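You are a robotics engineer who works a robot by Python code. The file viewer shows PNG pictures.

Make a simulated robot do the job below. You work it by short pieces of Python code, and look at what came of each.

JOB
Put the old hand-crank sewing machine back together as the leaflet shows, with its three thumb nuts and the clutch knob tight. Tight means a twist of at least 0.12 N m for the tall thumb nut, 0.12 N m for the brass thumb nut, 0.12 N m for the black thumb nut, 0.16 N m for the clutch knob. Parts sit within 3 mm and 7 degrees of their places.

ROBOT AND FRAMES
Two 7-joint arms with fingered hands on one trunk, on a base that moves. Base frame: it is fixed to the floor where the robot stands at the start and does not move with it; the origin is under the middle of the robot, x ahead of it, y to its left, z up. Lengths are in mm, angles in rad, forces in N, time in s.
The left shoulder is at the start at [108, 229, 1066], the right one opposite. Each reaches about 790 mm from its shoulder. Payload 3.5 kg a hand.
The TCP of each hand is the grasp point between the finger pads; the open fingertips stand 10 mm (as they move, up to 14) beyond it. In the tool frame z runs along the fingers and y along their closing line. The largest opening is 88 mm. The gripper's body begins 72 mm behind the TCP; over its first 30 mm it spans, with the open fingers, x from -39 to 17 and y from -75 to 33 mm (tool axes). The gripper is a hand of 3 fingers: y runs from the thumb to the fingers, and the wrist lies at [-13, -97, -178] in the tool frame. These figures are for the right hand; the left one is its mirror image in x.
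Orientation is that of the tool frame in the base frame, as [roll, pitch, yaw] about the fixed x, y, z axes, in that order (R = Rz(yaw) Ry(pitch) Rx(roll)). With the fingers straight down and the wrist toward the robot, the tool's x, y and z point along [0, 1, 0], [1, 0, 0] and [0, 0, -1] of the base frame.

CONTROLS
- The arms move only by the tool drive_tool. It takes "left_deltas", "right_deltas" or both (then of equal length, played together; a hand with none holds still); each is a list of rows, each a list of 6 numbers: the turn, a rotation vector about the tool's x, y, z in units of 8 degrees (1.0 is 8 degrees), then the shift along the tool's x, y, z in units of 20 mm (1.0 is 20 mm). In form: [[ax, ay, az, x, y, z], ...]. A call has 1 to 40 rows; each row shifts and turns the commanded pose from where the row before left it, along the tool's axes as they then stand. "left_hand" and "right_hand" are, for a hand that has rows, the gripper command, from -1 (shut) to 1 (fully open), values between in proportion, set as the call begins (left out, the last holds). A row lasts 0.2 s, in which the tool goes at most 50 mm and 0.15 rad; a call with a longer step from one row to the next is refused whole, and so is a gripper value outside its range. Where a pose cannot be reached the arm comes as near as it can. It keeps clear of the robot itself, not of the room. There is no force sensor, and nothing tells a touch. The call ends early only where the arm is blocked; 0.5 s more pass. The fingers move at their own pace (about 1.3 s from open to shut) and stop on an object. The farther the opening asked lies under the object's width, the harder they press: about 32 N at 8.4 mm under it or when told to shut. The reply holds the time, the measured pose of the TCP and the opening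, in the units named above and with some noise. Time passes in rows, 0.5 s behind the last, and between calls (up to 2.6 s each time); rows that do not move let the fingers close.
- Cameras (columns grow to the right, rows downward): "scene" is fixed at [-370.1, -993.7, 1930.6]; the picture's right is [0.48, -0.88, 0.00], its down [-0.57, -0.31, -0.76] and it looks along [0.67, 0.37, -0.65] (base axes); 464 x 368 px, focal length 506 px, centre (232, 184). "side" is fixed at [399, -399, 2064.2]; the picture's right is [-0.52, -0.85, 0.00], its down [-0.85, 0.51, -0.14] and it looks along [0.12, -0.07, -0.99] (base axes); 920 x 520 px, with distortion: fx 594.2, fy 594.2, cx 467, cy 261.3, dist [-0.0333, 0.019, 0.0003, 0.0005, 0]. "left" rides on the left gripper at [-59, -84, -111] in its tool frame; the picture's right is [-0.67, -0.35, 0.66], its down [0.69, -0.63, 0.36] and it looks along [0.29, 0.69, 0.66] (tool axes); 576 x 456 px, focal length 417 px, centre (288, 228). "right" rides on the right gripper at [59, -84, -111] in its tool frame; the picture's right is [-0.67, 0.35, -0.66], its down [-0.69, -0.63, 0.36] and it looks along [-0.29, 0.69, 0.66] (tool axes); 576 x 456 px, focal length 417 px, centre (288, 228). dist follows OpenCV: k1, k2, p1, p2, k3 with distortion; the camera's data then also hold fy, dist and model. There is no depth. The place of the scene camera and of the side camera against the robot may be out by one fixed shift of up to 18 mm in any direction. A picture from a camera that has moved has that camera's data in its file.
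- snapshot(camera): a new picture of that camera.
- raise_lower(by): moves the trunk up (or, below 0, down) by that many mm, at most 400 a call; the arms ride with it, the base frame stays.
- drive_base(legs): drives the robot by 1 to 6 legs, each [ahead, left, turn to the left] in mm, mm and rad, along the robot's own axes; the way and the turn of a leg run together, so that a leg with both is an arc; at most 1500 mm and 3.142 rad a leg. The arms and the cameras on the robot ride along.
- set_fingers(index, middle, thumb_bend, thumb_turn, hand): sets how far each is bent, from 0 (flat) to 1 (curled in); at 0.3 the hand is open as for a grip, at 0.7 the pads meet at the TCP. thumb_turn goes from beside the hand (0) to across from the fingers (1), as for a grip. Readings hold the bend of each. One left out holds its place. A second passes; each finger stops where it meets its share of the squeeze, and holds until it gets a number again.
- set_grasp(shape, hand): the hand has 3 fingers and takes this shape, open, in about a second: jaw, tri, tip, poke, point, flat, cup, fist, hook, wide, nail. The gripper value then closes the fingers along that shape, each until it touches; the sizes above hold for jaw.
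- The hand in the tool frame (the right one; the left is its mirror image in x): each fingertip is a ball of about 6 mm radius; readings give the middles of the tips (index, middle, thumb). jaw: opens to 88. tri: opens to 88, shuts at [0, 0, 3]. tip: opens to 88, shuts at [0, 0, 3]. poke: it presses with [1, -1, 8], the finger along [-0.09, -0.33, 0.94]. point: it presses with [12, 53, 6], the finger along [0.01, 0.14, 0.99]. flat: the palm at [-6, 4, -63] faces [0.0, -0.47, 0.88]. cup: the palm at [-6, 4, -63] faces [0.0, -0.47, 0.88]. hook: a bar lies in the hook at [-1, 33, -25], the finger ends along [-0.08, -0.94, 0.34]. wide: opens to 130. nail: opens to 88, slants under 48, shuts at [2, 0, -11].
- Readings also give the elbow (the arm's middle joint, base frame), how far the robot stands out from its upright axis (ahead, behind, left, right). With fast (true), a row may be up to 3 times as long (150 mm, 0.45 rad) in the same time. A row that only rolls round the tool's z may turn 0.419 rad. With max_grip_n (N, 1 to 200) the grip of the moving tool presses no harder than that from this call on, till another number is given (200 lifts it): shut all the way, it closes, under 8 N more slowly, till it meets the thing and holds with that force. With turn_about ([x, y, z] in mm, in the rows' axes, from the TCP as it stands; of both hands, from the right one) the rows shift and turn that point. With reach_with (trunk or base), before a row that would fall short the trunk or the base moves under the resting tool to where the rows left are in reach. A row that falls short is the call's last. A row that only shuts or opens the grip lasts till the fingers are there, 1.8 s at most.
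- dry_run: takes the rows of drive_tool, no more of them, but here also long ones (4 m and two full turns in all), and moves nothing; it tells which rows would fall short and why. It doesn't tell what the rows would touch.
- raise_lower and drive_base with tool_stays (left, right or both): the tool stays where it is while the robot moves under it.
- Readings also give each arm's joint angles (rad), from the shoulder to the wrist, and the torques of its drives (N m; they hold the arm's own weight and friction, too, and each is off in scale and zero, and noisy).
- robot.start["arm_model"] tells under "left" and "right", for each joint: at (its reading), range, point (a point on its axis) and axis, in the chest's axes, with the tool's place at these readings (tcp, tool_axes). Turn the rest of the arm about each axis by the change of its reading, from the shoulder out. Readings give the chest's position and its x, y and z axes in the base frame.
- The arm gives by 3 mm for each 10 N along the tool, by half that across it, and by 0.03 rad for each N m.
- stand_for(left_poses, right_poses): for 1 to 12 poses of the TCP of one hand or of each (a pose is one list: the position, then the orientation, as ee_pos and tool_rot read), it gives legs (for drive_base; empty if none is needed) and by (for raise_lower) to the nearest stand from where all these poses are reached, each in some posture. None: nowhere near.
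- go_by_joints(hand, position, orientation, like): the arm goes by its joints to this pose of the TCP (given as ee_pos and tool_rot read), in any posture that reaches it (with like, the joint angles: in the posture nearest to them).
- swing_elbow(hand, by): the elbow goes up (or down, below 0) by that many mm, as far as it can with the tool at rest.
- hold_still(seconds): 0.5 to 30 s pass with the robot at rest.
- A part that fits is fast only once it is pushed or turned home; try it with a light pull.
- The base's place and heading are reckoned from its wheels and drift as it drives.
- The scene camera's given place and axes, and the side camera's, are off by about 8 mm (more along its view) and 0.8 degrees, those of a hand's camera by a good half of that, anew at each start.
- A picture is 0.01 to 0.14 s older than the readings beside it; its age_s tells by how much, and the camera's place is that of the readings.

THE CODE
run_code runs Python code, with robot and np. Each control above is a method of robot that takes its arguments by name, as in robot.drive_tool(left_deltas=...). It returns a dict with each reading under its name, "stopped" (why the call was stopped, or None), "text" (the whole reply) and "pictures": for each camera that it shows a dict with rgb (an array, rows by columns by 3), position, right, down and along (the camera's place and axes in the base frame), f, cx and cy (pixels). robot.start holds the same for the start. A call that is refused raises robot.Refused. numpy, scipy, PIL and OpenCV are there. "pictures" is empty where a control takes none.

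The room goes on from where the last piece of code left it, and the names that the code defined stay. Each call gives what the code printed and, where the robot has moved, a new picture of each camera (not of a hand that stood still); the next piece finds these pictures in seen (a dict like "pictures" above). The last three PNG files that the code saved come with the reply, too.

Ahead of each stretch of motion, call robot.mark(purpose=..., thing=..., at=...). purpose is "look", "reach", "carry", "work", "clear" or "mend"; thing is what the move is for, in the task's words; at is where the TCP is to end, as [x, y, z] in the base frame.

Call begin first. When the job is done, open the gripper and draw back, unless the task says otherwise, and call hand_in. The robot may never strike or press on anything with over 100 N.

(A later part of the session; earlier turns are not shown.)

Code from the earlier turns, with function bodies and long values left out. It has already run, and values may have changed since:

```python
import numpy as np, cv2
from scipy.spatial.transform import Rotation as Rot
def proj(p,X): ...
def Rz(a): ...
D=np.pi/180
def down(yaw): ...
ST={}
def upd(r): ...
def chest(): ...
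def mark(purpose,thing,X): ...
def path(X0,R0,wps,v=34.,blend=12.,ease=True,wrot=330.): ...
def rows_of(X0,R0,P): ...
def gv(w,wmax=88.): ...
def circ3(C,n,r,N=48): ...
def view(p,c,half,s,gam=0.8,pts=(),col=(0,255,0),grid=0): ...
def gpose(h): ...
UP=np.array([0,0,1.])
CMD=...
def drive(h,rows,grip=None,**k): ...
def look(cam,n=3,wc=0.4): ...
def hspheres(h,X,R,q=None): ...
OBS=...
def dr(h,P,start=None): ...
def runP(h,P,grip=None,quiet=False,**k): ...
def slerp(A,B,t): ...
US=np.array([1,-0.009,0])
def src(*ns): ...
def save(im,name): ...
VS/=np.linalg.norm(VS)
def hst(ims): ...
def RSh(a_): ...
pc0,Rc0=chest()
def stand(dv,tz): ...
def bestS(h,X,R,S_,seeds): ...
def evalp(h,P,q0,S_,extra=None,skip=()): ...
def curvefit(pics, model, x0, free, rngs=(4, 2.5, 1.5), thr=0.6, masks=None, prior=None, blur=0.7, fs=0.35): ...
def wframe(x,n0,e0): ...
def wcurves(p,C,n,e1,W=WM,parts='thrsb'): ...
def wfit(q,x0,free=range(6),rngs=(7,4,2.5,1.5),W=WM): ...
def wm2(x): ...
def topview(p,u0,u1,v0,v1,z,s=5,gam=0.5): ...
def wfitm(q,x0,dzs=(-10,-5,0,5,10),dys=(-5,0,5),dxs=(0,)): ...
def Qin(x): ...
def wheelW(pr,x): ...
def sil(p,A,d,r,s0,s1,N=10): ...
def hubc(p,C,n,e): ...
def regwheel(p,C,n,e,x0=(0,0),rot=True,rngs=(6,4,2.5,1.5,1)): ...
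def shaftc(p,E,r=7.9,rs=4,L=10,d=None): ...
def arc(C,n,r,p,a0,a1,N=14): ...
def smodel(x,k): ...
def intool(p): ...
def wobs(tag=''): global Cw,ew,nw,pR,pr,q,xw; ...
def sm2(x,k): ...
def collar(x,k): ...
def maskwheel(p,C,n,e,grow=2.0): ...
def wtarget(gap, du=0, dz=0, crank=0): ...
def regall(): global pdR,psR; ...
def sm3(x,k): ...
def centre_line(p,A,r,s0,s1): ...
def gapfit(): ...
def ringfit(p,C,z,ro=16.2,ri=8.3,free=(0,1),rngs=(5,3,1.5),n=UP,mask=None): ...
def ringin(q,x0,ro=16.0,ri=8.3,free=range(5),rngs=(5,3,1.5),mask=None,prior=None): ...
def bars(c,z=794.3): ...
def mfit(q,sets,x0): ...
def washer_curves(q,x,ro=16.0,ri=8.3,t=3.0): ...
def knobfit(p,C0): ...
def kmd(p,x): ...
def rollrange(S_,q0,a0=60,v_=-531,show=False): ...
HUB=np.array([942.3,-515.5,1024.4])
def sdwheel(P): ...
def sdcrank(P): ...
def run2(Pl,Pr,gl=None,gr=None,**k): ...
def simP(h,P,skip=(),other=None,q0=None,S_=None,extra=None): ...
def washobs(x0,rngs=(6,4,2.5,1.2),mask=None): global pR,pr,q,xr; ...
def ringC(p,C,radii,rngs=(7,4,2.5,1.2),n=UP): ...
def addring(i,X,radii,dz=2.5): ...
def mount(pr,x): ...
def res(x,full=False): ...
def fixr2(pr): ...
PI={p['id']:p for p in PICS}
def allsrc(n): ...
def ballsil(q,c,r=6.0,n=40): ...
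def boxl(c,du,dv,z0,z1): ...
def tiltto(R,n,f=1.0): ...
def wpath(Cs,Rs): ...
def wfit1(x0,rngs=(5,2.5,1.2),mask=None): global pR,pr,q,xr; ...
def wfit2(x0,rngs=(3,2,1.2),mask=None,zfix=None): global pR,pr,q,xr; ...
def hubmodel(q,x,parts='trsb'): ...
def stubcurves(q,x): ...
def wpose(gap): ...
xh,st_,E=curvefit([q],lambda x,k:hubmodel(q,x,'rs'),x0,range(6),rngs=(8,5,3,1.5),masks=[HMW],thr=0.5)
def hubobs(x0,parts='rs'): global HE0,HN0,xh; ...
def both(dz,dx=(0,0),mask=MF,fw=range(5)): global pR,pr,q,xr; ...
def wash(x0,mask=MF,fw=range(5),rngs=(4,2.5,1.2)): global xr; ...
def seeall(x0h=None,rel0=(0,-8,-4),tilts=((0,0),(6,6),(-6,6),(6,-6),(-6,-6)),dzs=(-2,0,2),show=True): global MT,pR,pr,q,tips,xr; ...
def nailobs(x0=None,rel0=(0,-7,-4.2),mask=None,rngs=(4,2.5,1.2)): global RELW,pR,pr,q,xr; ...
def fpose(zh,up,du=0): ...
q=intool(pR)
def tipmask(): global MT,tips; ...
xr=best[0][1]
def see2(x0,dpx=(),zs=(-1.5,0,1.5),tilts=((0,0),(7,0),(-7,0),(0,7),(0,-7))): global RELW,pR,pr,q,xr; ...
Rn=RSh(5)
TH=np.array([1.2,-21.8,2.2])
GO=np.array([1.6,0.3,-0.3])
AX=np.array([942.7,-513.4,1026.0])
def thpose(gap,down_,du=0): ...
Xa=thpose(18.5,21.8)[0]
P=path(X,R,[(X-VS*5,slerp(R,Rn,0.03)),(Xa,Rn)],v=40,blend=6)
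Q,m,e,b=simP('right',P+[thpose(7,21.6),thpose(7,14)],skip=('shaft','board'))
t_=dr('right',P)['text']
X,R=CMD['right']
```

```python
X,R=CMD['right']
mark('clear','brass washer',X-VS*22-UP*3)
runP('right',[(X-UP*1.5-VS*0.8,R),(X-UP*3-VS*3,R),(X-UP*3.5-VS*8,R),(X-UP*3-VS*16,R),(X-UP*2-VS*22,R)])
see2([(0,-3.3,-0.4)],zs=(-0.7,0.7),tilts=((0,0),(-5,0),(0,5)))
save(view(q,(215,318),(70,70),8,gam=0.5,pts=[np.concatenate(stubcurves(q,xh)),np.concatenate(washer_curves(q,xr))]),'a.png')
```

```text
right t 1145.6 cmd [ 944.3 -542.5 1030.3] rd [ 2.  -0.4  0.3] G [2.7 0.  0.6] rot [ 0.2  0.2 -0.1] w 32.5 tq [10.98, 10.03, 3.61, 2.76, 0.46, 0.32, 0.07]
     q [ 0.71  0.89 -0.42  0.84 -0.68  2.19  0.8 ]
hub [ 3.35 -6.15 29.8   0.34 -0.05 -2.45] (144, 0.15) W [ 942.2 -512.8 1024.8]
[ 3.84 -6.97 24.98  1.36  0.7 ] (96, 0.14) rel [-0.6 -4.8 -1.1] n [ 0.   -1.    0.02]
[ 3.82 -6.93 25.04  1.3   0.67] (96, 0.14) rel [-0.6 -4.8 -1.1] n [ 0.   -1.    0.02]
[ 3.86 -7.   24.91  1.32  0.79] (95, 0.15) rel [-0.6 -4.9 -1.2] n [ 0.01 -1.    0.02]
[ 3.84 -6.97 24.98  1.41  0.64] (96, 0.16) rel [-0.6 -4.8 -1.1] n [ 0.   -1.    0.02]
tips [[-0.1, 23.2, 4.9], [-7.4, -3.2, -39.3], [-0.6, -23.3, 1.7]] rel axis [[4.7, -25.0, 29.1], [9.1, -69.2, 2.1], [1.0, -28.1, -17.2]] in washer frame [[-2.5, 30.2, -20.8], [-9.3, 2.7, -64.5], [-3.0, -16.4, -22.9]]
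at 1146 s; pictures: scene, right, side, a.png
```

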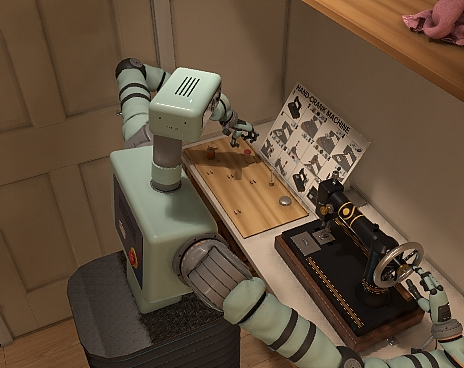

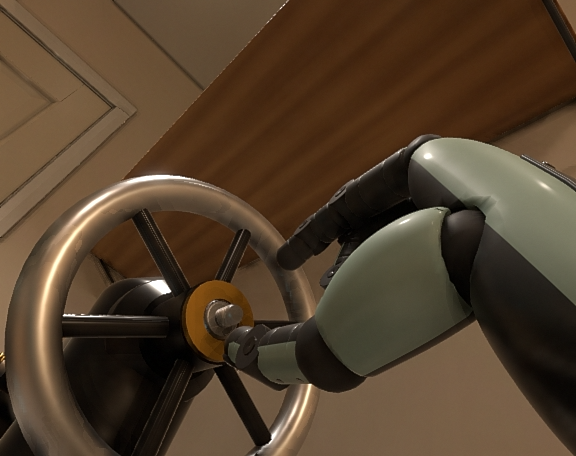

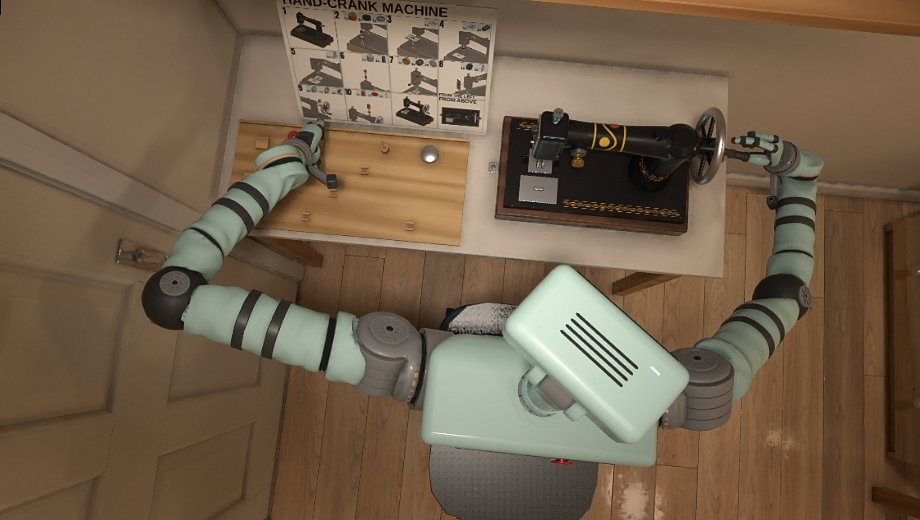

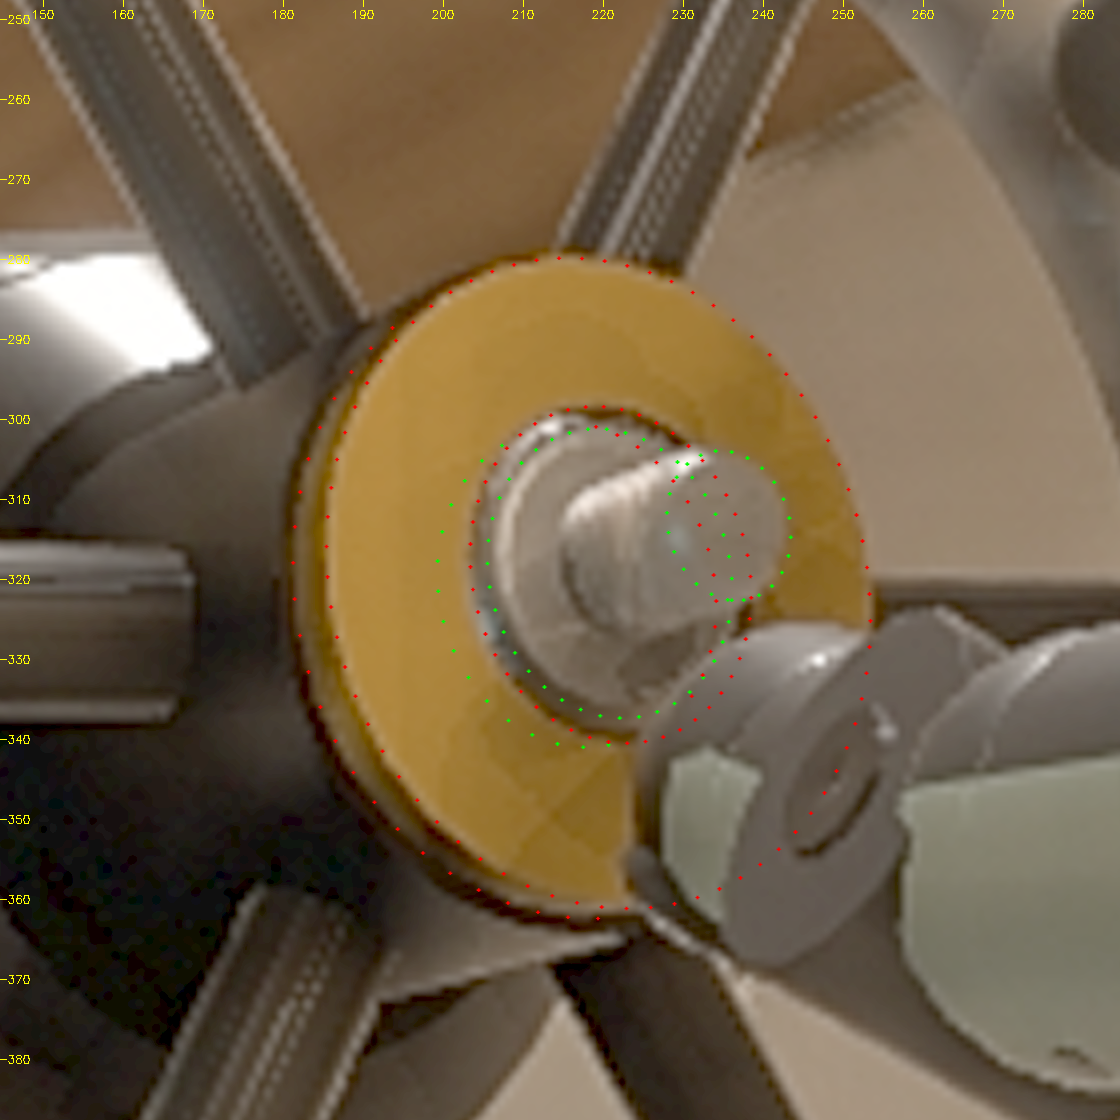

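```python
KN=np.array([961.2,22.2,799.0]); RK=20.7
ids=[i for i in range(640,len(PI)) if PI[i]['cam']=='right' and 1058<PI[i]['st']['clock']<1092]
def knobcurves(p,C,n,r=20.7,h=11.0):
    return [circ3(C,n,r,72),arc(C-n*h,n,r,p,-75,75,24)]
ims=[]
for i in ids:
    p=fixr2(PI[i]); u=proj(p,KN).ravel()
    if 20<u[0]<556 and 20<u[1]<436 and len(ims)<4 and i in (643,644,647,648,650,651)+tuple(ids[-8:-7]):
        ims.append(view(p,u,(45,45),5,gam=0.6,pts=[np.concatenate(knobcurves(p,KN,UP))])); print(i,u.round(0))
if ims: save(hst(ims),'a.png')
X0,R0=CMD['right']
for yaw in(45,55,65):
    Rk=down(yaw); Xh=KN+[0,0,28]
    wps=[(X0-VS*12-US*25,slerp(R0,RSh(50),0.45)),(np.array([830,-545,1010.]),RSh(55)),(np.array([791,-110,945.]),slerp(RSh(55),Rk,0.35)),(np.array([900,5,880.]),slerp(RSh(55),Rk,0.9)),(Xh,Rk)]
    P=path(X0,R0,wps,v=42,blend=45)
    simP('right',P+path(Xh,Rk,[(KN-[0,0,1],Rk)],v=10),other=hspheres('left',*CMD['left']),skip=('board',))
```

```text
643 [436. 408.]
644 [488. 402.]
647 [476. 403.]
648 [477. 403.]
right rows 34 err 0.2 dq 0.25 m 0.22 q [ 1.49 -0.18 -1.45  0.67  1.28 -0.8   0.76] 
    clear [(-14.0, 'knob', 1, 33), (4.4, 'shaft', 0, 0), (7.0, 'table', 0, 33), (9.8, 'wheel', 4, 9), (16.9, 'rail', 0, 33), (24.1, 'tstud', 16, 24), (26.0, 'crank', 3, 0), (27.7, 'head', 16, 27), (32.5, 'fplate', 16, 27), (34.8, 'pillar', 1, 0)] other 153
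right rows 34 err 0.2 dq 0.3 m 0.22 q [ 1.59 -0.18 -1.71  0.61  1.74 -0.62  0.38] 
    clear [(-14.0, 'knob', 1, 33), (4.4, 'shaft', 0, 0), (7.0, 'table', 0, 33), (9.1, 'wheel', 4, 9), (17.6, 'head', 16, 27), (18.8, 'rail', 0, 33), (22.2, 'fplate', 16, 27), (22.8, 'tstud', 16, 23), (26.0, 'crank', 3, 0), (34.8, 'pillar', 1, 0)] other 168
right rows 34 err 0.2 dq 0.68 m 0.03 q [ 1.78 -0.33 -2.54  0.47 -0.04  0.5   2.33] 
    clear [(-14.0, 'knob', 1, 33), (4.5, 'shaft', 0, 0), (7.0, 'table', 0, 33), (8.4, 'wheel', 4, 9), (9.9, 'tstud', 15, 22), (20.6, 'head', 15, 24), (20.9, 'rail', 0, 33), (26.0, 'crank', 3, 0), (26.1, 'fplate', 12, 24), (34.9, 'pillar', 1, 0)] other 167
at 1146 s; pictures: a.png
```

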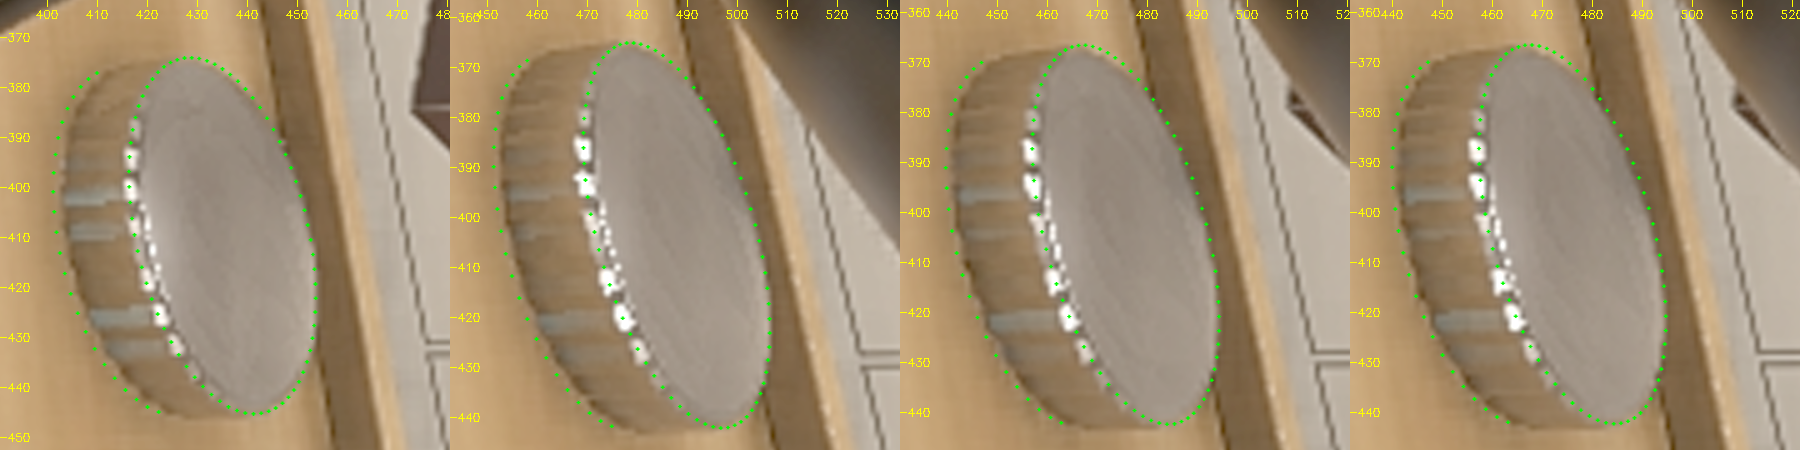

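```python
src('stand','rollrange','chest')
X0,R0=CMD['right']
for yaw in(38,45):
  for w2,w3 in(((812,-565,1008),(778,-130,950)),((800,-560,1005),(785,-150,960))):
    Rk=down(yaw); Xh=KN+[0,0,28]
    wps=[(X0-VS*14-US*25,slerp(R0,RSh(45),0.5)),(np.array(w2,float),RSh(50)),(np.array(w3,float),slerp(RSh(50),Rk,0.3)),(np.array([890,10,880.]),slerp(RSh(50),Rk,0.9)),(Xh,Rk)]
    P=path(X0,R0,wps,v=42,blend=45)
    simP('right',P+path(Xh,Rk,[(KN-[0,0,1],Rk)],v=10),other=hspheres('left',*CMD['left']),skip=('board','knob','table'))
```

```text
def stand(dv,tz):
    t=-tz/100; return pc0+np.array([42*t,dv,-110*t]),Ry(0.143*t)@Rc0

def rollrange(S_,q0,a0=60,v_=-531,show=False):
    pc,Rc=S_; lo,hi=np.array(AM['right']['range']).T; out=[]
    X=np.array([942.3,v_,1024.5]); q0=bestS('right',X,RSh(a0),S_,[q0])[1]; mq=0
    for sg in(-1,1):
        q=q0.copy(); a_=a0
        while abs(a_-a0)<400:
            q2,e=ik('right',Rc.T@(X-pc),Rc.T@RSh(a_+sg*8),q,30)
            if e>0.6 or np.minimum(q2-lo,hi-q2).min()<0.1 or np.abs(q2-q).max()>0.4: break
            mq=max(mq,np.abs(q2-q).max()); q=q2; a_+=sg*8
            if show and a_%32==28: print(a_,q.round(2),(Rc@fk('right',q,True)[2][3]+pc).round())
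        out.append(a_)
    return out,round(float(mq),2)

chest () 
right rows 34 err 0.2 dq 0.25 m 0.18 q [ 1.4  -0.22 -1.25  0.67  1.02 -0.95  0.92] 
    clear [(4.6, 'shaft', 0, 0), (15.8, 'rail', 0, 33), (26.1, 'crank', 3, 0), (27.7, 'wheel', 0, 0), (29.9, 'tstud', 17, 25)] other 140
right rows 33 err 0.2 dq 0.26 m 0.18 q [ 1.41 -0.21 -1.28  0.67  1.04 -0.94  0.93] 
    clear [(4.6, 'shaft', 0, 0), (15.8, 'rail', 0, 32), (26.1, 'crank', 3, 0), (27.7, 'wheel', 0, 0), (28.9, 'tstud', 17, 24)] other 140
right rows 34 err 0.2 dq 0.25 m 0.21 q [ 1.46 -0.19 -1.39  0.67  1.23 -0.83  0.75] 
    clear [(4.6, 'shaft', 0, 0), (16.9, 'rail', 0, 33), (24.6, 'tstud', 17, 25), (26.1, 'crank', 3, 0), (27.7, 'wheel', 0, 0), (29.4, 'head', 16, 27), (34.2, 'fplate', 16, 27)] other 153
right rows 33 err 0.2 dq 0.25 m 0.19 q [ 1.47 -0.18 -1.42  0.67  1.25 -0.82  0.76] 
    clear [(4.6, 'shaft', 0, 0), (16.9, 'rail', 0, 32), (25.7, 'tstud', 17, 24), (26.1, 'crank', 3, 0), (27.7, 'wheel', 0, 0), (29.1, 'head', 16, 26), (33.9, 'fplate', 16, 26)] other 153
at 1146 s; pictures: none, as the robot has not moved
```

```python
Rk=down(42); Xh=KN+[0,0,26]
wps=[(X0-VS*14-US*25,slerp(R0,RSh(45),0.5)),(np.array([812,-565,1008.]),RSh(50)),(np.array([778,-130,950.]),slerp(RSh(50),Rk,0.3)),(np.array([890,10,880.]),slerp(RSh(50),Rk,0.9)),(Xh,Rk)]
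P=path(X0,R0,wps,v=42,blend=45)
t_=dr('right',P)['text']; print(t_[:40])
if t_.startswith('every'):
    mark('reach','clutch knob',KN-[0,0,1])
    runP('right',P)
    pr=look('right'); pR=fixr2(pr); q=intool(pR)
    def knobmodel(q,x,r=20.7,h=11.0):
        n=Rot.from_rotvec(np.array([x[3],x[4],0])*D).as_matrix()@np.array([0,0,-1.]); return knobcurves(q,np.array(x[:3]),n,r,h)
    tipmask()
    x0=np.r_[pR['Rg'].T@(KN-pR['Xg']),0,0]
    xk,st_,E=curvefit([q],lambda x,k:knobmodel(q,x),x0,range(3),rngs=(6,4,2.5,1.2),masks=[MT],thr=0.3)
    print(x0.round(1),xk.round(2),st_,(pR['Xg']+pR['Rg']@xk[:3]).round(1))
    save(view(q,proj(q,xk[:3]).ravel(),(80,80),6,gam=0.6,pts=[np.concatenate(knobmodel(q,xk))]),'a.png')
```

```text
every row is in reach
right fingertips a
right t 1152.3 cmd [961.2  22.2 825. ] rd [-0.1  1.8  0.1] G [-0.2  1.8 -0.3] rot [-0.2  0.2  0.2] w 32.3 tq [12.73, 2.2, 3.91, 1.17, -0.17, 0.23, 0.04]
     q [ 1.51 -0.13 -1.4   0.8   1.22 -0.94  0.93]
[-0.9 -0.6 25.9  0.   0. ] [-2.78  1.03 28.77  0.    0.  ] (68, 0.26) [963.7  21.9 796.2]
at 1152 s; pictures: scene, right, side, a.png
```

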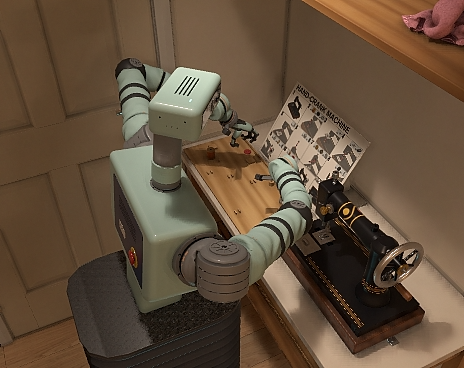

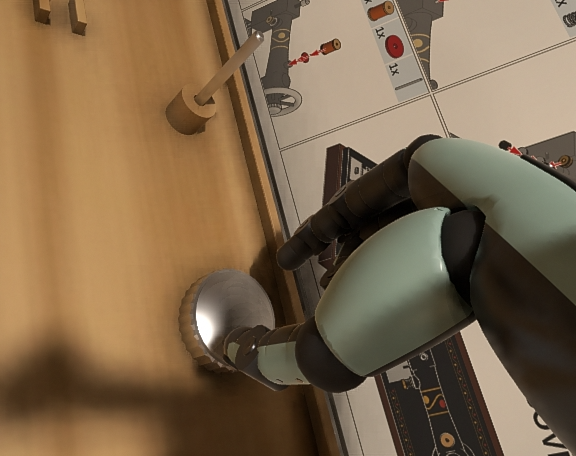

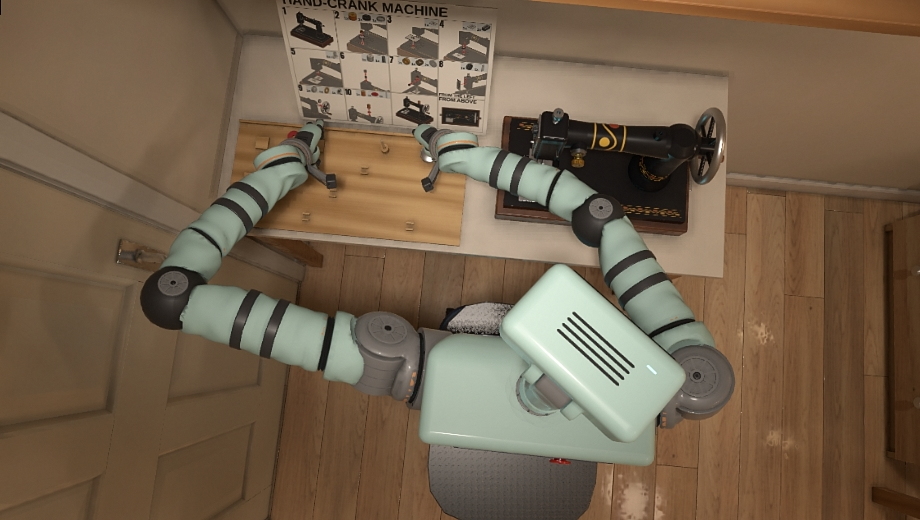

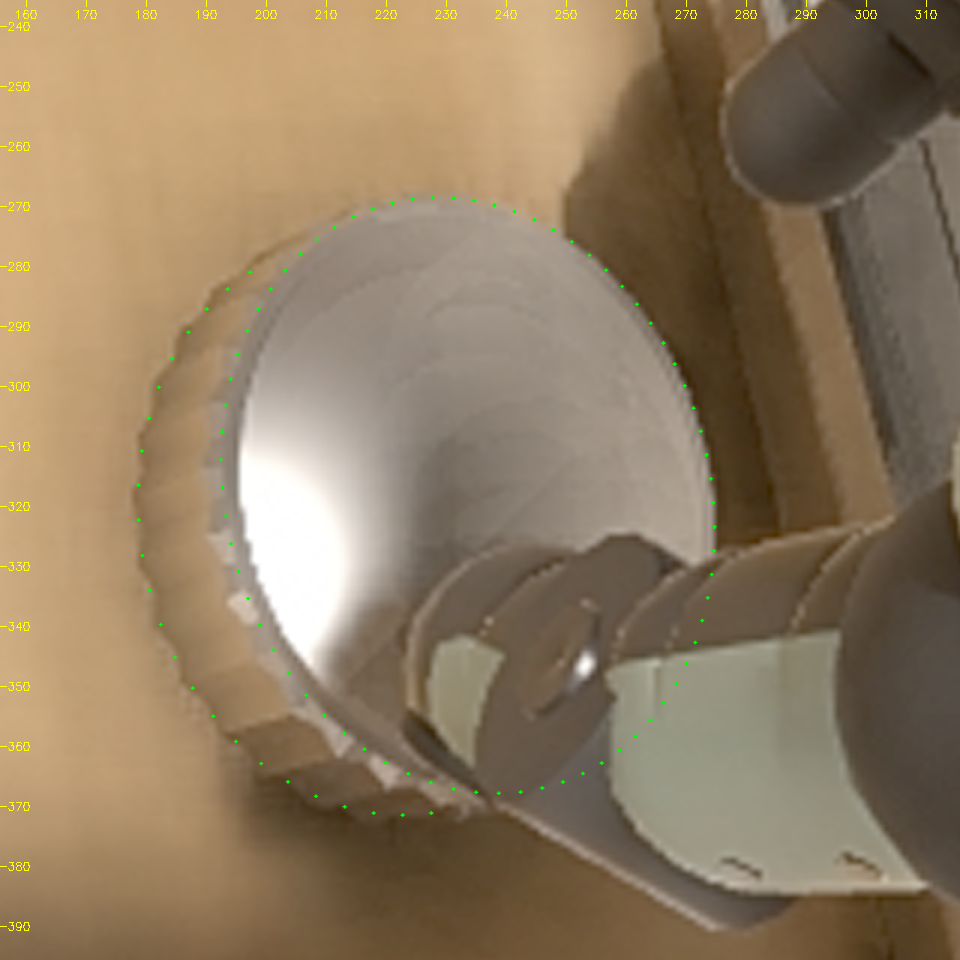

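```python
def knobm(q,x):
    n=Rot.from_rotvec(np.array([x[3],x[4],0])*D).as_matrix()@np.array([0,0,-1.]); C=np.array(x[:3])
    return [arc(C,n,x[5],q,-95,95,40),arc(C-n*0.3,n,x[5]+0.6,q,100,260,30),arc(C-n*x[7],n,x[6],q,-75,75,24)]
x0=np.r_[pR['Rg'].T@(KN+[0,0,0.3]-pR['Xg']),0,0,19.3,20.5,11.0]
xk,st_,E=curvefit([q],lambda x,k:knobm(q,x),x0,[0,1,5,6],rngs=(3,2,1.2),masks=[MT],thr=0.3)
Ck=pR['Xg']+pR['Rg']@xk[:3]; print(xk.round(2),st_,Ck.round(1))
ia=view(q,proj(q,xk[:3]).ravel(),(70,70),6,gam=0.6,pts=[np.concatenate(knobm(q,xk))])
upd(robot.set_grasp(shape='tri',hand='right'))
X,R=CMD['right']; TK=np.array([1.6,-0.1,-1.0]); Xg_=X+R@(xk[:3]-TK)
runP('right',[(X,R)]+path(X,R,[(Xg_+[0,0,2.5],R)],v=8),grip=gv(51),max_grip_n=15)
def knobobs(x0,free=(0,1,2),rngs=(4,2.5,1.2)):
    global pr,pR,q,xk
    pr=look('right'); pR=fixr2(pr); q=intool(pR); tipmask()
    xk,st_,E=curvefit([q],lambda x,k:knobm(q,x),x0,free,rngs=rngs,masks=[MT],thr=0.3)
    print(ST['clock'],'knob',xk.round(2),st_,'W',(pR['Xg']+pR['Rg']@xk[:3]).round(1),ST['right_fingertips'],ST['right_width'])
    return view(q,proj(q,xk[:3]).ravel(),(80,80),5.5,gam=0.6,pts=[np.concatenate(knobm(q,xk))])
ib=knobobs(np.r_[TK+[0,0,2.5],xk[3:]])
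save(hst([ia,ib]),'a.png')
```

```text
[-1.69 -0.54 25.64  0.    0.   19.46 20.84 11.  ] (66, 0.17) [961.8  21.6 799.3]
right t 1155.6 cmd [963.1  19.5 800.9] rd [ 0.1 -0.3  0. ] G [ 1.2  0.6 -0.1] rot [-0.1  0.2  0.2] w 52.0 tq [12.87, 2.08, 3.69, 0.19, -0.27, 0.24, 0.05]
     q [ 1.51 -0.15 -1.49  0.73  1.25 -0.84  0.9 ]
1155.6 knob [ 3.14  1.24  1.44  0.    0.   19.46 20.84 11.  ] (77, 0.27) W [962.3  22.7 799.4] [[6.9, 31.9, 4.5], [-6.7, 31.1, 3.4], [-0.4, -32.7, 3.1]] 52.0
at 1156 s; pictures: scene, right, side, a.png
```

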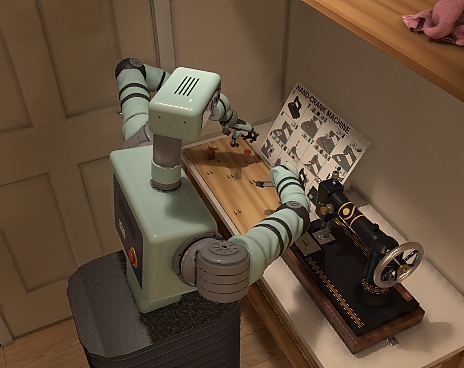

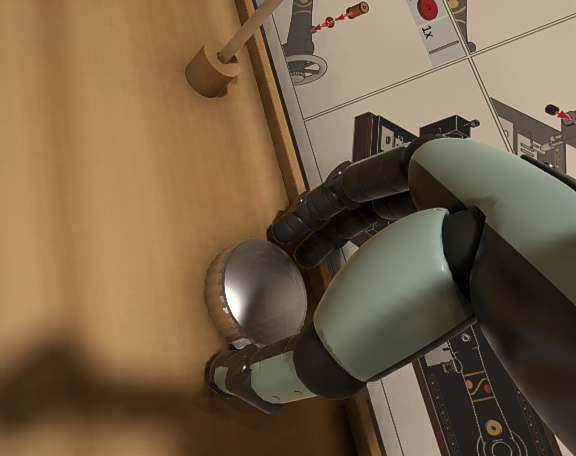

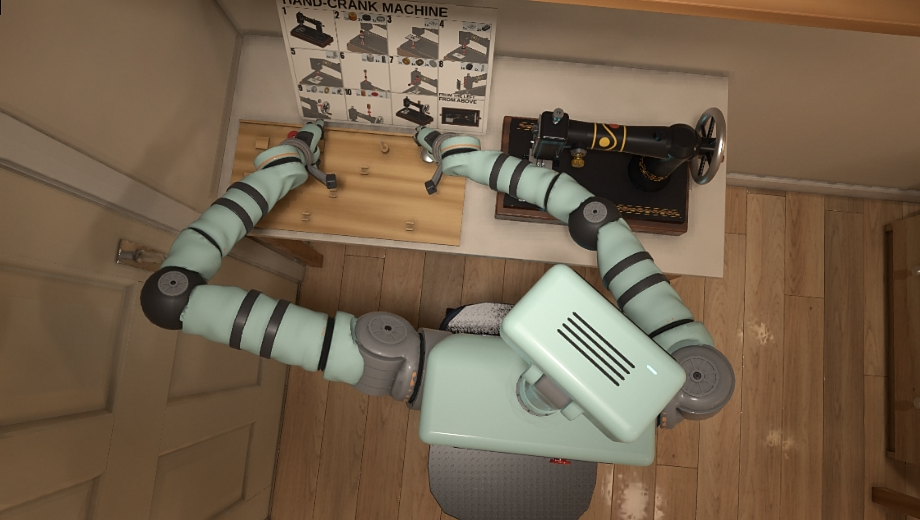

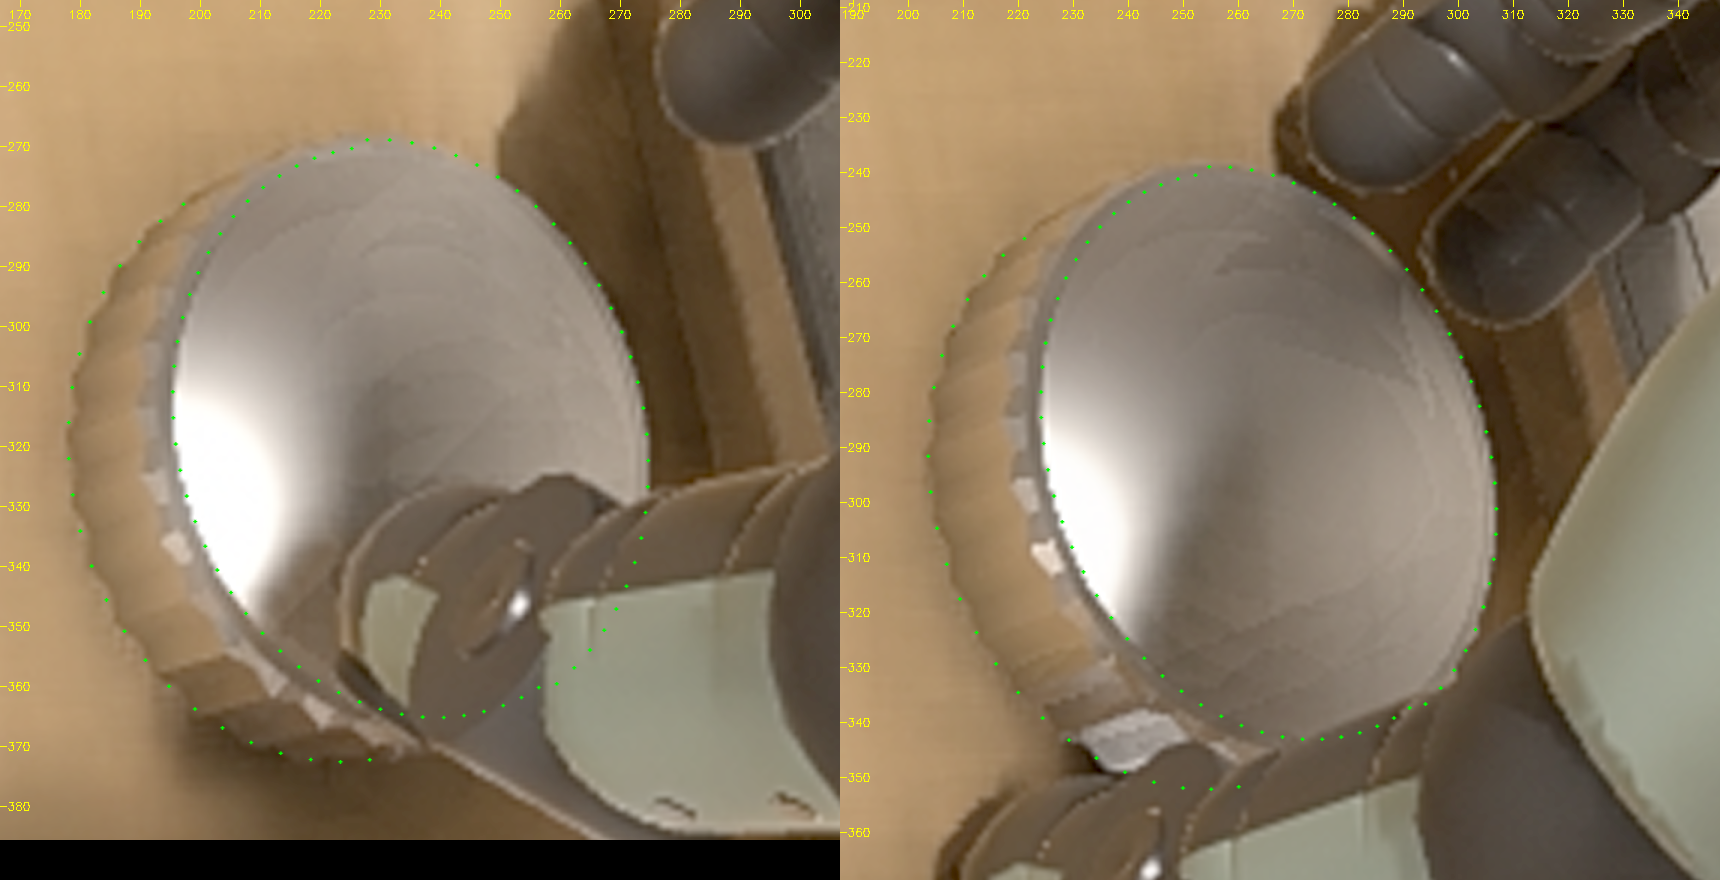

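```python
X,R=CMD['right']
runP('right',[(X+R@np.array([1.0,0.8,1.2]),R),(X+R@np.array([1.4,1.1,2.2]),R)],quiet=True)
ia=knobobs(np.r_[xk[:3]-[1.4,1.1,2.2],xk[3:]])
drive('right',[[0]*6],grip=-1,max_grip_n=16)
ib=knobobs(xk)
X,R=CMD['right']
mark('carry','clutch knob',HUB-VS*12)
runP('right',[(X+UP*z_,R) for z_ in(3,9,16)])
ic=knobobs(xk,free=range(5))
save(hst([ib,ic]),'a.png')
```

```text
1156.2 knob [ 1.31  0.1  -0.18  0.    0.   19.46 20.84 11.  ] (64, 0.2) W [962.5  22.4 798.8] [[6.9, 31.9, 4.5], [-6.9, 29.8, 2.4], [-0.4, -32.7, 3.1]] 51.8
1157.5 knob [ 2.34 -0.71 -1.06  0.    0.   19.46 20.84 11.  ] (43, 0.28) W [961.5  22.6 799.4] [[6.5, 21.8, 3.1], [-7.3, 21.3, 2.7], [0.3, -26.1, 2.2]] 34.5
right t 1158.6 cmd [963.   21.2 814.7] rd [-0.4 -0.8  0.4] G [ 0.9 -0.6  0.2] rot [-0.2  0.2  0.2] w 32.4 tq [13.57, 1.83, 4.26, 0.48, -0.11, 0.38, 0.04]
     q [ 1.53 -0.13 -1.47  0.78  1.25 -0.88  0.93]
1158.6 knob [ 2.49 -0.76 -0.7  -0.1   1.53 19.46 20.84 11.  ] (48, 0.24) W [960.9  22.2 815.6] [[8.0, 22.0, 2.5], [-8.0, 20.1, 3.4], [0.3, -26.1, 2.2]] 32.4
at 1159 s; pictures: scene, right, side, a.png
```

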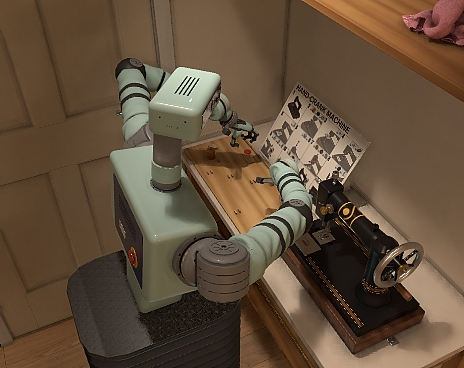

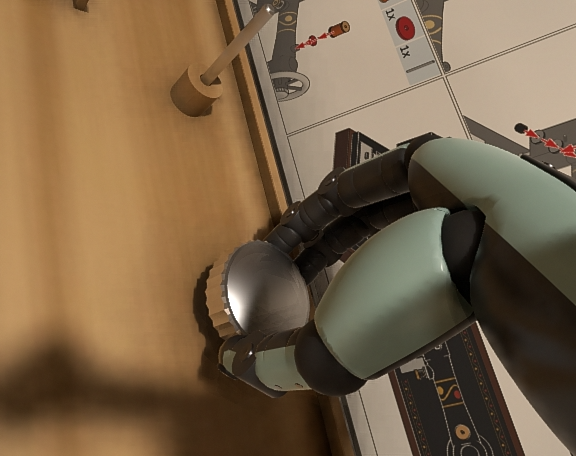

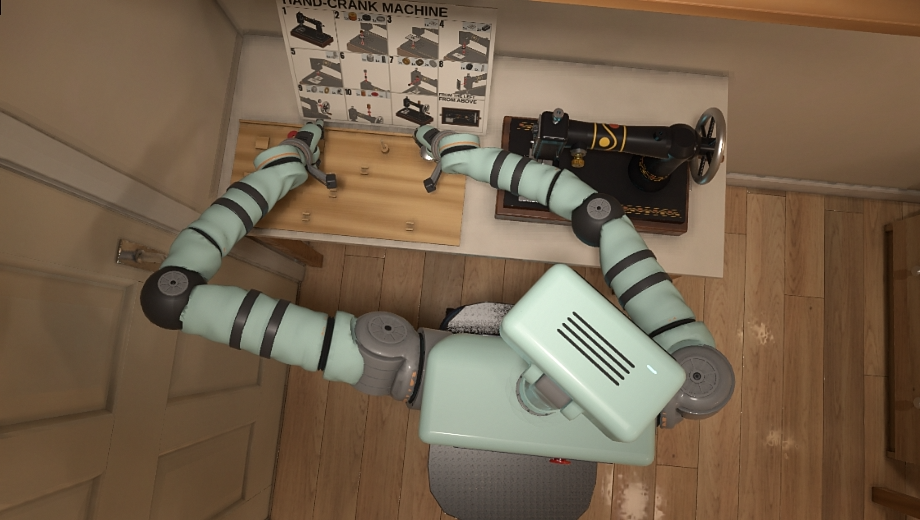

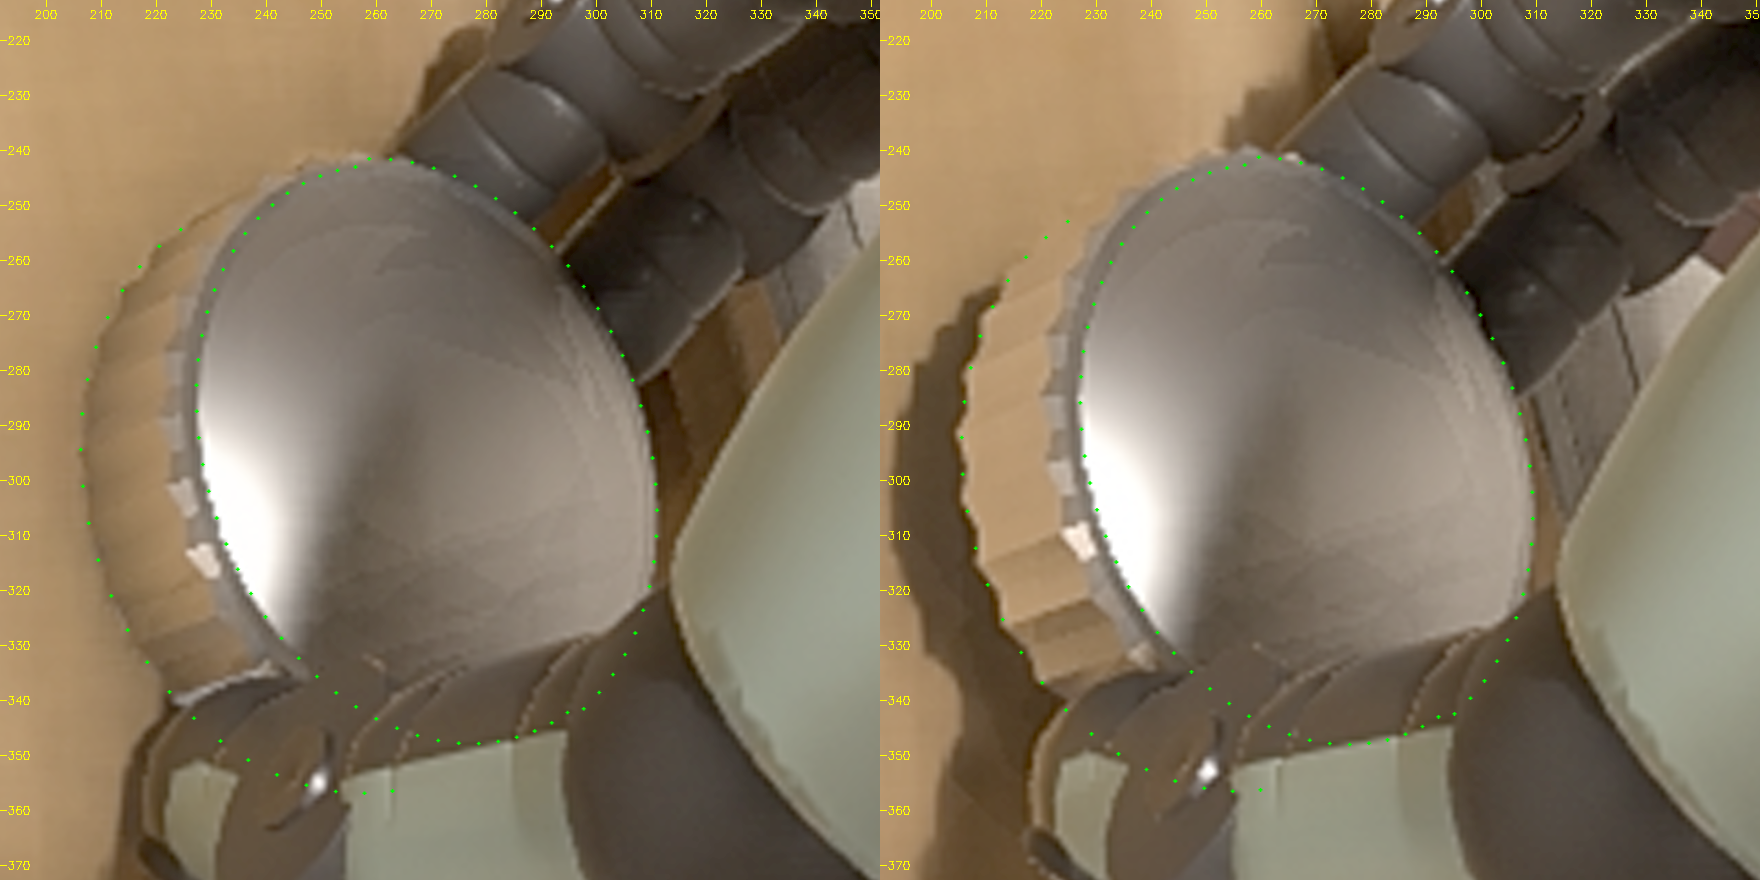

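```python
print(list(OBS.keys()), chest()[0], stand(-110,0)[0], pc0)
Sc=chest(); Sn=(Sc[0]+np.array([0,-155,0]),Sc[1])
X0,R0=CMD['right']; TKn=np.array([2.4,-0.75,-0.85])
exk=np.array([[2.4,-0.75,5,23]])
Xm=np.array([792,-70,935.]); Rm=slerp(R0,RSh(42),0.55)
P1=path(X0,R0,[(X0+[-25,-3,50],slerp(R0,Rm,0.08)),(Xm,Rm)],v=40,blend=35)
Q,m,e,b=simP('right',P1,skip=('board','knob','table'),extra=exk)
q1=Q[-1]
for dv in(-50,-100,-155):
    simP('right',[(Xm+[0,dv,0],Rm)],q0=q1,S_=(Sc[0]+[0,dv,0],Sc[1]),skip=('knob',),extra=exk)
    simP('left',[(CMD['left'][0]+[0,dv,0],CMD['left'][1])],S_=(Sc[0]+[0,dv,0],Sc[1]),skip=('knob',))
print(rollrange(Sn,q1,a0=60,v_=-528,show=True))
```

```text
['table', 'base', 'bed', 'head', 'arm', 'pillar', 'tstud', 'shaft', 'shelf', 'door', 'handle', 'back', 'leaflet', 'pin', 'spool', 'board', 'rail', 'stand', 'knob', 'pbar', 'nbar', 'fpin', 'topnut', 'fplate', 'wheel', 'crank'] [ 466.03 -202.12 1151.1 ] [ 467.51 -204.23 1150.  ] [ 467.51  -94.23 1150.  ]
right rows 10 err 0.1 dq 0.24 m 0.32 q [ 0.89  0.54 -1.24  2.17  0.07 -0.75  1.76] 
    clear [(22.5, 'tstud', 16, 4), (24.7, 'rail', 20, 0), (25.2, 'wheel', 19, 4), (27.5, 'head', 16, 1), (33.0, 'fplate', 16, 1)] 
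right rows 1 err 0.0 dq 0 m 0.35 q [ 0.89  0.54 -1.24  2.17  0.07 -0.75  1.76] 
    clear [] 
left rows 1 err 0.1 dq 0 m 0.53 q [ 0.91  1.82 -1.21  1.98  1.27 -0.61  0.98] 
    clear [] 
right rows 1 err 0.0 dq 0 m 0.35 q [ 0.89  0.54 -1.24  2.17  0.07 -0.75  1.76] 
    clear [] 
left rows 1 err 0.1 dq 0 m 0.53 q [ 0.91  1.82 -1.21  1.98  1.27 -0.61  0.98] 
    clear [] 
right rows 1 err 0.0 dq 0 m 0.35 q [ 0.89  0.54 -1.24  2.17  0.07 -0.75  1.76] 
    clear [] 
left rows 1 err 0.1 dq 0 m 0.53 q [ 0.91  1.82 -1.21  1.98  1.27 -0.61  0.98] 
    clear [] 
28 [ 0.5   0.78 -0.41  1.51 -0.33  1.15  1.41] [ 632. -789.  952.]
-4 [ 0.66  0.67 -0.39  1.23 -0.65  1.71  0.83] [ 678. -755.  954.]
-36 [ 0.85  0.64 -0.45  0.99 -1.04  2.25  0.1 ] [ 724. -735.  985.]
-68 [ 1.01  0.7  -0.6   0.9  -1.43  2.62 -0.71] [ 751. -736. 1027.]
-100 [ 1.06  0.8  -0.64  1.03 -1.59  2.54 -1.14] [ 751. -755. 1051.]
-132 [ 0.98  0.88 -0.51  1.29 -1.66  2.24 -1.29] [ 731. -781. 1052.]
-164 [ 0.84  0.93 -0.35  1.57 -1.74  1.91 -1.41] [ 699. -804. 1035.]
-196 [ 0.64  0.92 -0.19  1.81 -1.84  1.57 -1.57] [ 660. -815. 1005.]
-228 [ 0.45  0.82 -0.07  1.96 -1.92  1.23 -1.87] [ 619. -806.  962.]
-260 [ 0.32  0.64  0.01  1.96 -1.8   0.95 -2.43] [ 588. -773.  916.]
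92 [ 0.59  1.28 -0.72  1.96  0.23  0.28  2.45] [ 614. -869. 1072.]
([-276, 108], 0.23)
at 1159 s; pictures: none, as the robot has not moved
```

```python
def legpath(Xs,Rs,ws,aend,n,a_start=42,f0=0.12,tilt_done=0.45):
    # position spline through ws; orientation: tilt to horizontal early, roll from a_start to aend
    pts=np.array([Xs]+ws,float); d=np.r_[0,np.cumsum(np.linalg.norm(np.diff(pts,axis=0),axis=1))]
    sN=np.linspace(0,d[-1],400); PP=np.c_[[np.interp(sN,d,pts[:,k]) for k in range(3)]].T
    kk=int(45/d[-1]*400); PPp=np.r_[2*PP[0]-PP[kk:0:-1],PP,2*PP[-1]-PP[-2:-kk-2:-1]]; ker=np.ones(2*kk+1)/(2*kk+1)
    PP=np.c_[[np.convolve(PPp[:,k],ker,'valid') for k in range(3)]].T
    t=np.linspace(0,1,n+1)[1:]; w=np.minimum(np.minimum(np.arange(n)+1,np.arange(n)[::-1]+1)/3.0,1); s=np.cumsum(w)/w.sum(); out=[]
    for s_ in s:
        X=PP[min(399,int(round(s_*399)))]; ft=min(1,s_/tilt_done); fr=np.clip((s_-f0)/(1-f0),0,1)
        out.append((X,slerp(Rs,RSh(a_start),ft)@Rz((aend-a_start)*fr*D)))
    return out
print(np.abs(RSh(42)@Rz(-100*D)-RSh(-58)).max())
aS=-255; Re=RSh(aS); AX=np.array([942.4,-513.2,1025.7]); Ce=AX-VS*44; Xe=Ce-Re@TKn
Xs=Xm+[0,-155,0]
for ws in ([(795,-430,985),(830,-590,1020),Xe-VS*35-US*15,Xe],[(800,-470,990),(850,-610,1025),Xe-VS*35-US*10,Xe],[(790,-520,1000),(860,-615,1025),Xe-VS*30-US*10,Xe]):
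    for f0 in(0.12,0.3):
        P2=legpath(Xs,Rm,ws,aS,26,f0=f0)
        rw=np.array(rows_of(Xs,Rm,P2)); print(f0,'max rot',(np.linalg.norm(rw[:,:3],axis=1).max()*8).round(1),'max step',(np.linalg.norm(rw[:,3:],axis=1).max()*20).round(1))
        simP('right',P2,q0=q1,S_=Sn,skip=('knob','board'),extra=exk)
```

```text
3.3306690738754696e-16
0.12 max rot 14.7 max step 21.9
right rows 26 err 0.1 dq 0.4 m 0.28 q [ 0.31  0.74  0.03  1.93 -1.71  0.98 -2.4 ] 
    clear [(-4.9, 'shaft', 20, 25), (9.7, 'wheel', 11, 9), (26.1, 'crank', 12, 10), (26.2, 'bed', 13, 9), (28.4, 'pillar', 20, 25), (34.5, 'base', 13, 9)] 
0.3 max rot 18.2 max step 21.9
right rows 26 err 0.2 dq 0.4 m 0.27 q [ 0.32  0.64  0.1   1.93 -1.82  1.11 -2.43] 
    clear [(-4.9, 'shaft', 20, 25), (21.0, 'wheel', 20, 25), (28.4, 'pillar', 20, 25), (31.8, 'crank', 20, 25)] 
0.12 max rot 14.7 max step 22.3
right rows 26 err 0.1 dq 0.41 m 0.29 q [ 0.31  0.74  0.03  1.93 -1.71  0.99 -2.41] 
    clear [(-4.9, 'shaft', 20, 25), (8.9, 'wheel', 11, 9), (24.8, 'bed', 13, 9), (28.4, 'pillar', 20, 25), (29.3, 'crank', 12, 10), (31.5, 'base', 13, 9)] 
0.3 max rot 18.2 max step 22.3
right rows 26 err 0.2 dq 0.4 m 0.28 q [ 0.32  0.64  0.1   1.93 -1.82  1.11 -2.43] 
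    clear [(-4.9, 'shaft', 20, 25), (21.0, 'wheel', 20, 25), (28.4, 'pillar', 20, 25), (31.8, 'crank', 20, 25)] 
0.12 max rot 14.7 max step 22.7
right rows 26 err 0.1 dq 0.41 m 0.28 q [ 0.31  0.73  0.04  1.93 -1.72  1.   -2.41] 
    clear [(-4.9, 'shaft', 20, 25), (15.1, 'wheel', 11, 9), (28.4, 'pillar', 20, 25), (31.0, 'bed', 13, 9), (31.8, 'crank', 20, 25), (34.3, 'base', 13, 9)] 
0.3 max rot 18.2 max step 22.7
right rows 26 err 0.2 dq 0.4 m 0.26 q [ 0.32  0.63  0.11  1.93 -1.84  1.13 -2.44] 
    clear [(-4.9, 'shaft', 20, 25), (21.0, 'wheel', 20, 25), (28.4, 'pillar', 20, 25), (31.8, 'crank', 20, 25)]
at 1159 s; pictures: none, as the robot has not moved
```

```python
print(ST['robot x, y, heading'],ST['stands out'])
t_=dr('right',P1)['text']; print(t_[:40])
if t_.startswith('every'):
    runP('right',P1)
    ic=knobobs(xk,free=range(5)); save(ic,'a.png')
```

```text
[244.7, -430.6, -0.646] [555.0, 262.0, 601.0, 314.0]
every row is in reach
right fingertips a
right t 1161.3 cmd [792. -70. 935.] rd [-1.3 -0.7  1. ] G [ 0.6 -1.7  1.8] rot [-0.1  0.3 -0.1] w 31.3 tq [9.55, 1.14, 4.99, 4.55, -0.27, 0.42, 0.08]
     q [ 0.86  0.52 -1.21  2.17  0.11 -0.76  1.71]
1161.3 knob [ 2.44 -0.19  0.8  -0.84 -0.61 19.46 20.84 11.  ] (48, 0.17) W [789.9 -69.  936.5] [[8.1, 20.3, 3.4], [-6.6, 20.3, 3.1], [0.3, -26.1, 2.2]] 31.3
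at 1161 s; pictures: scene, right, side, a.png
```

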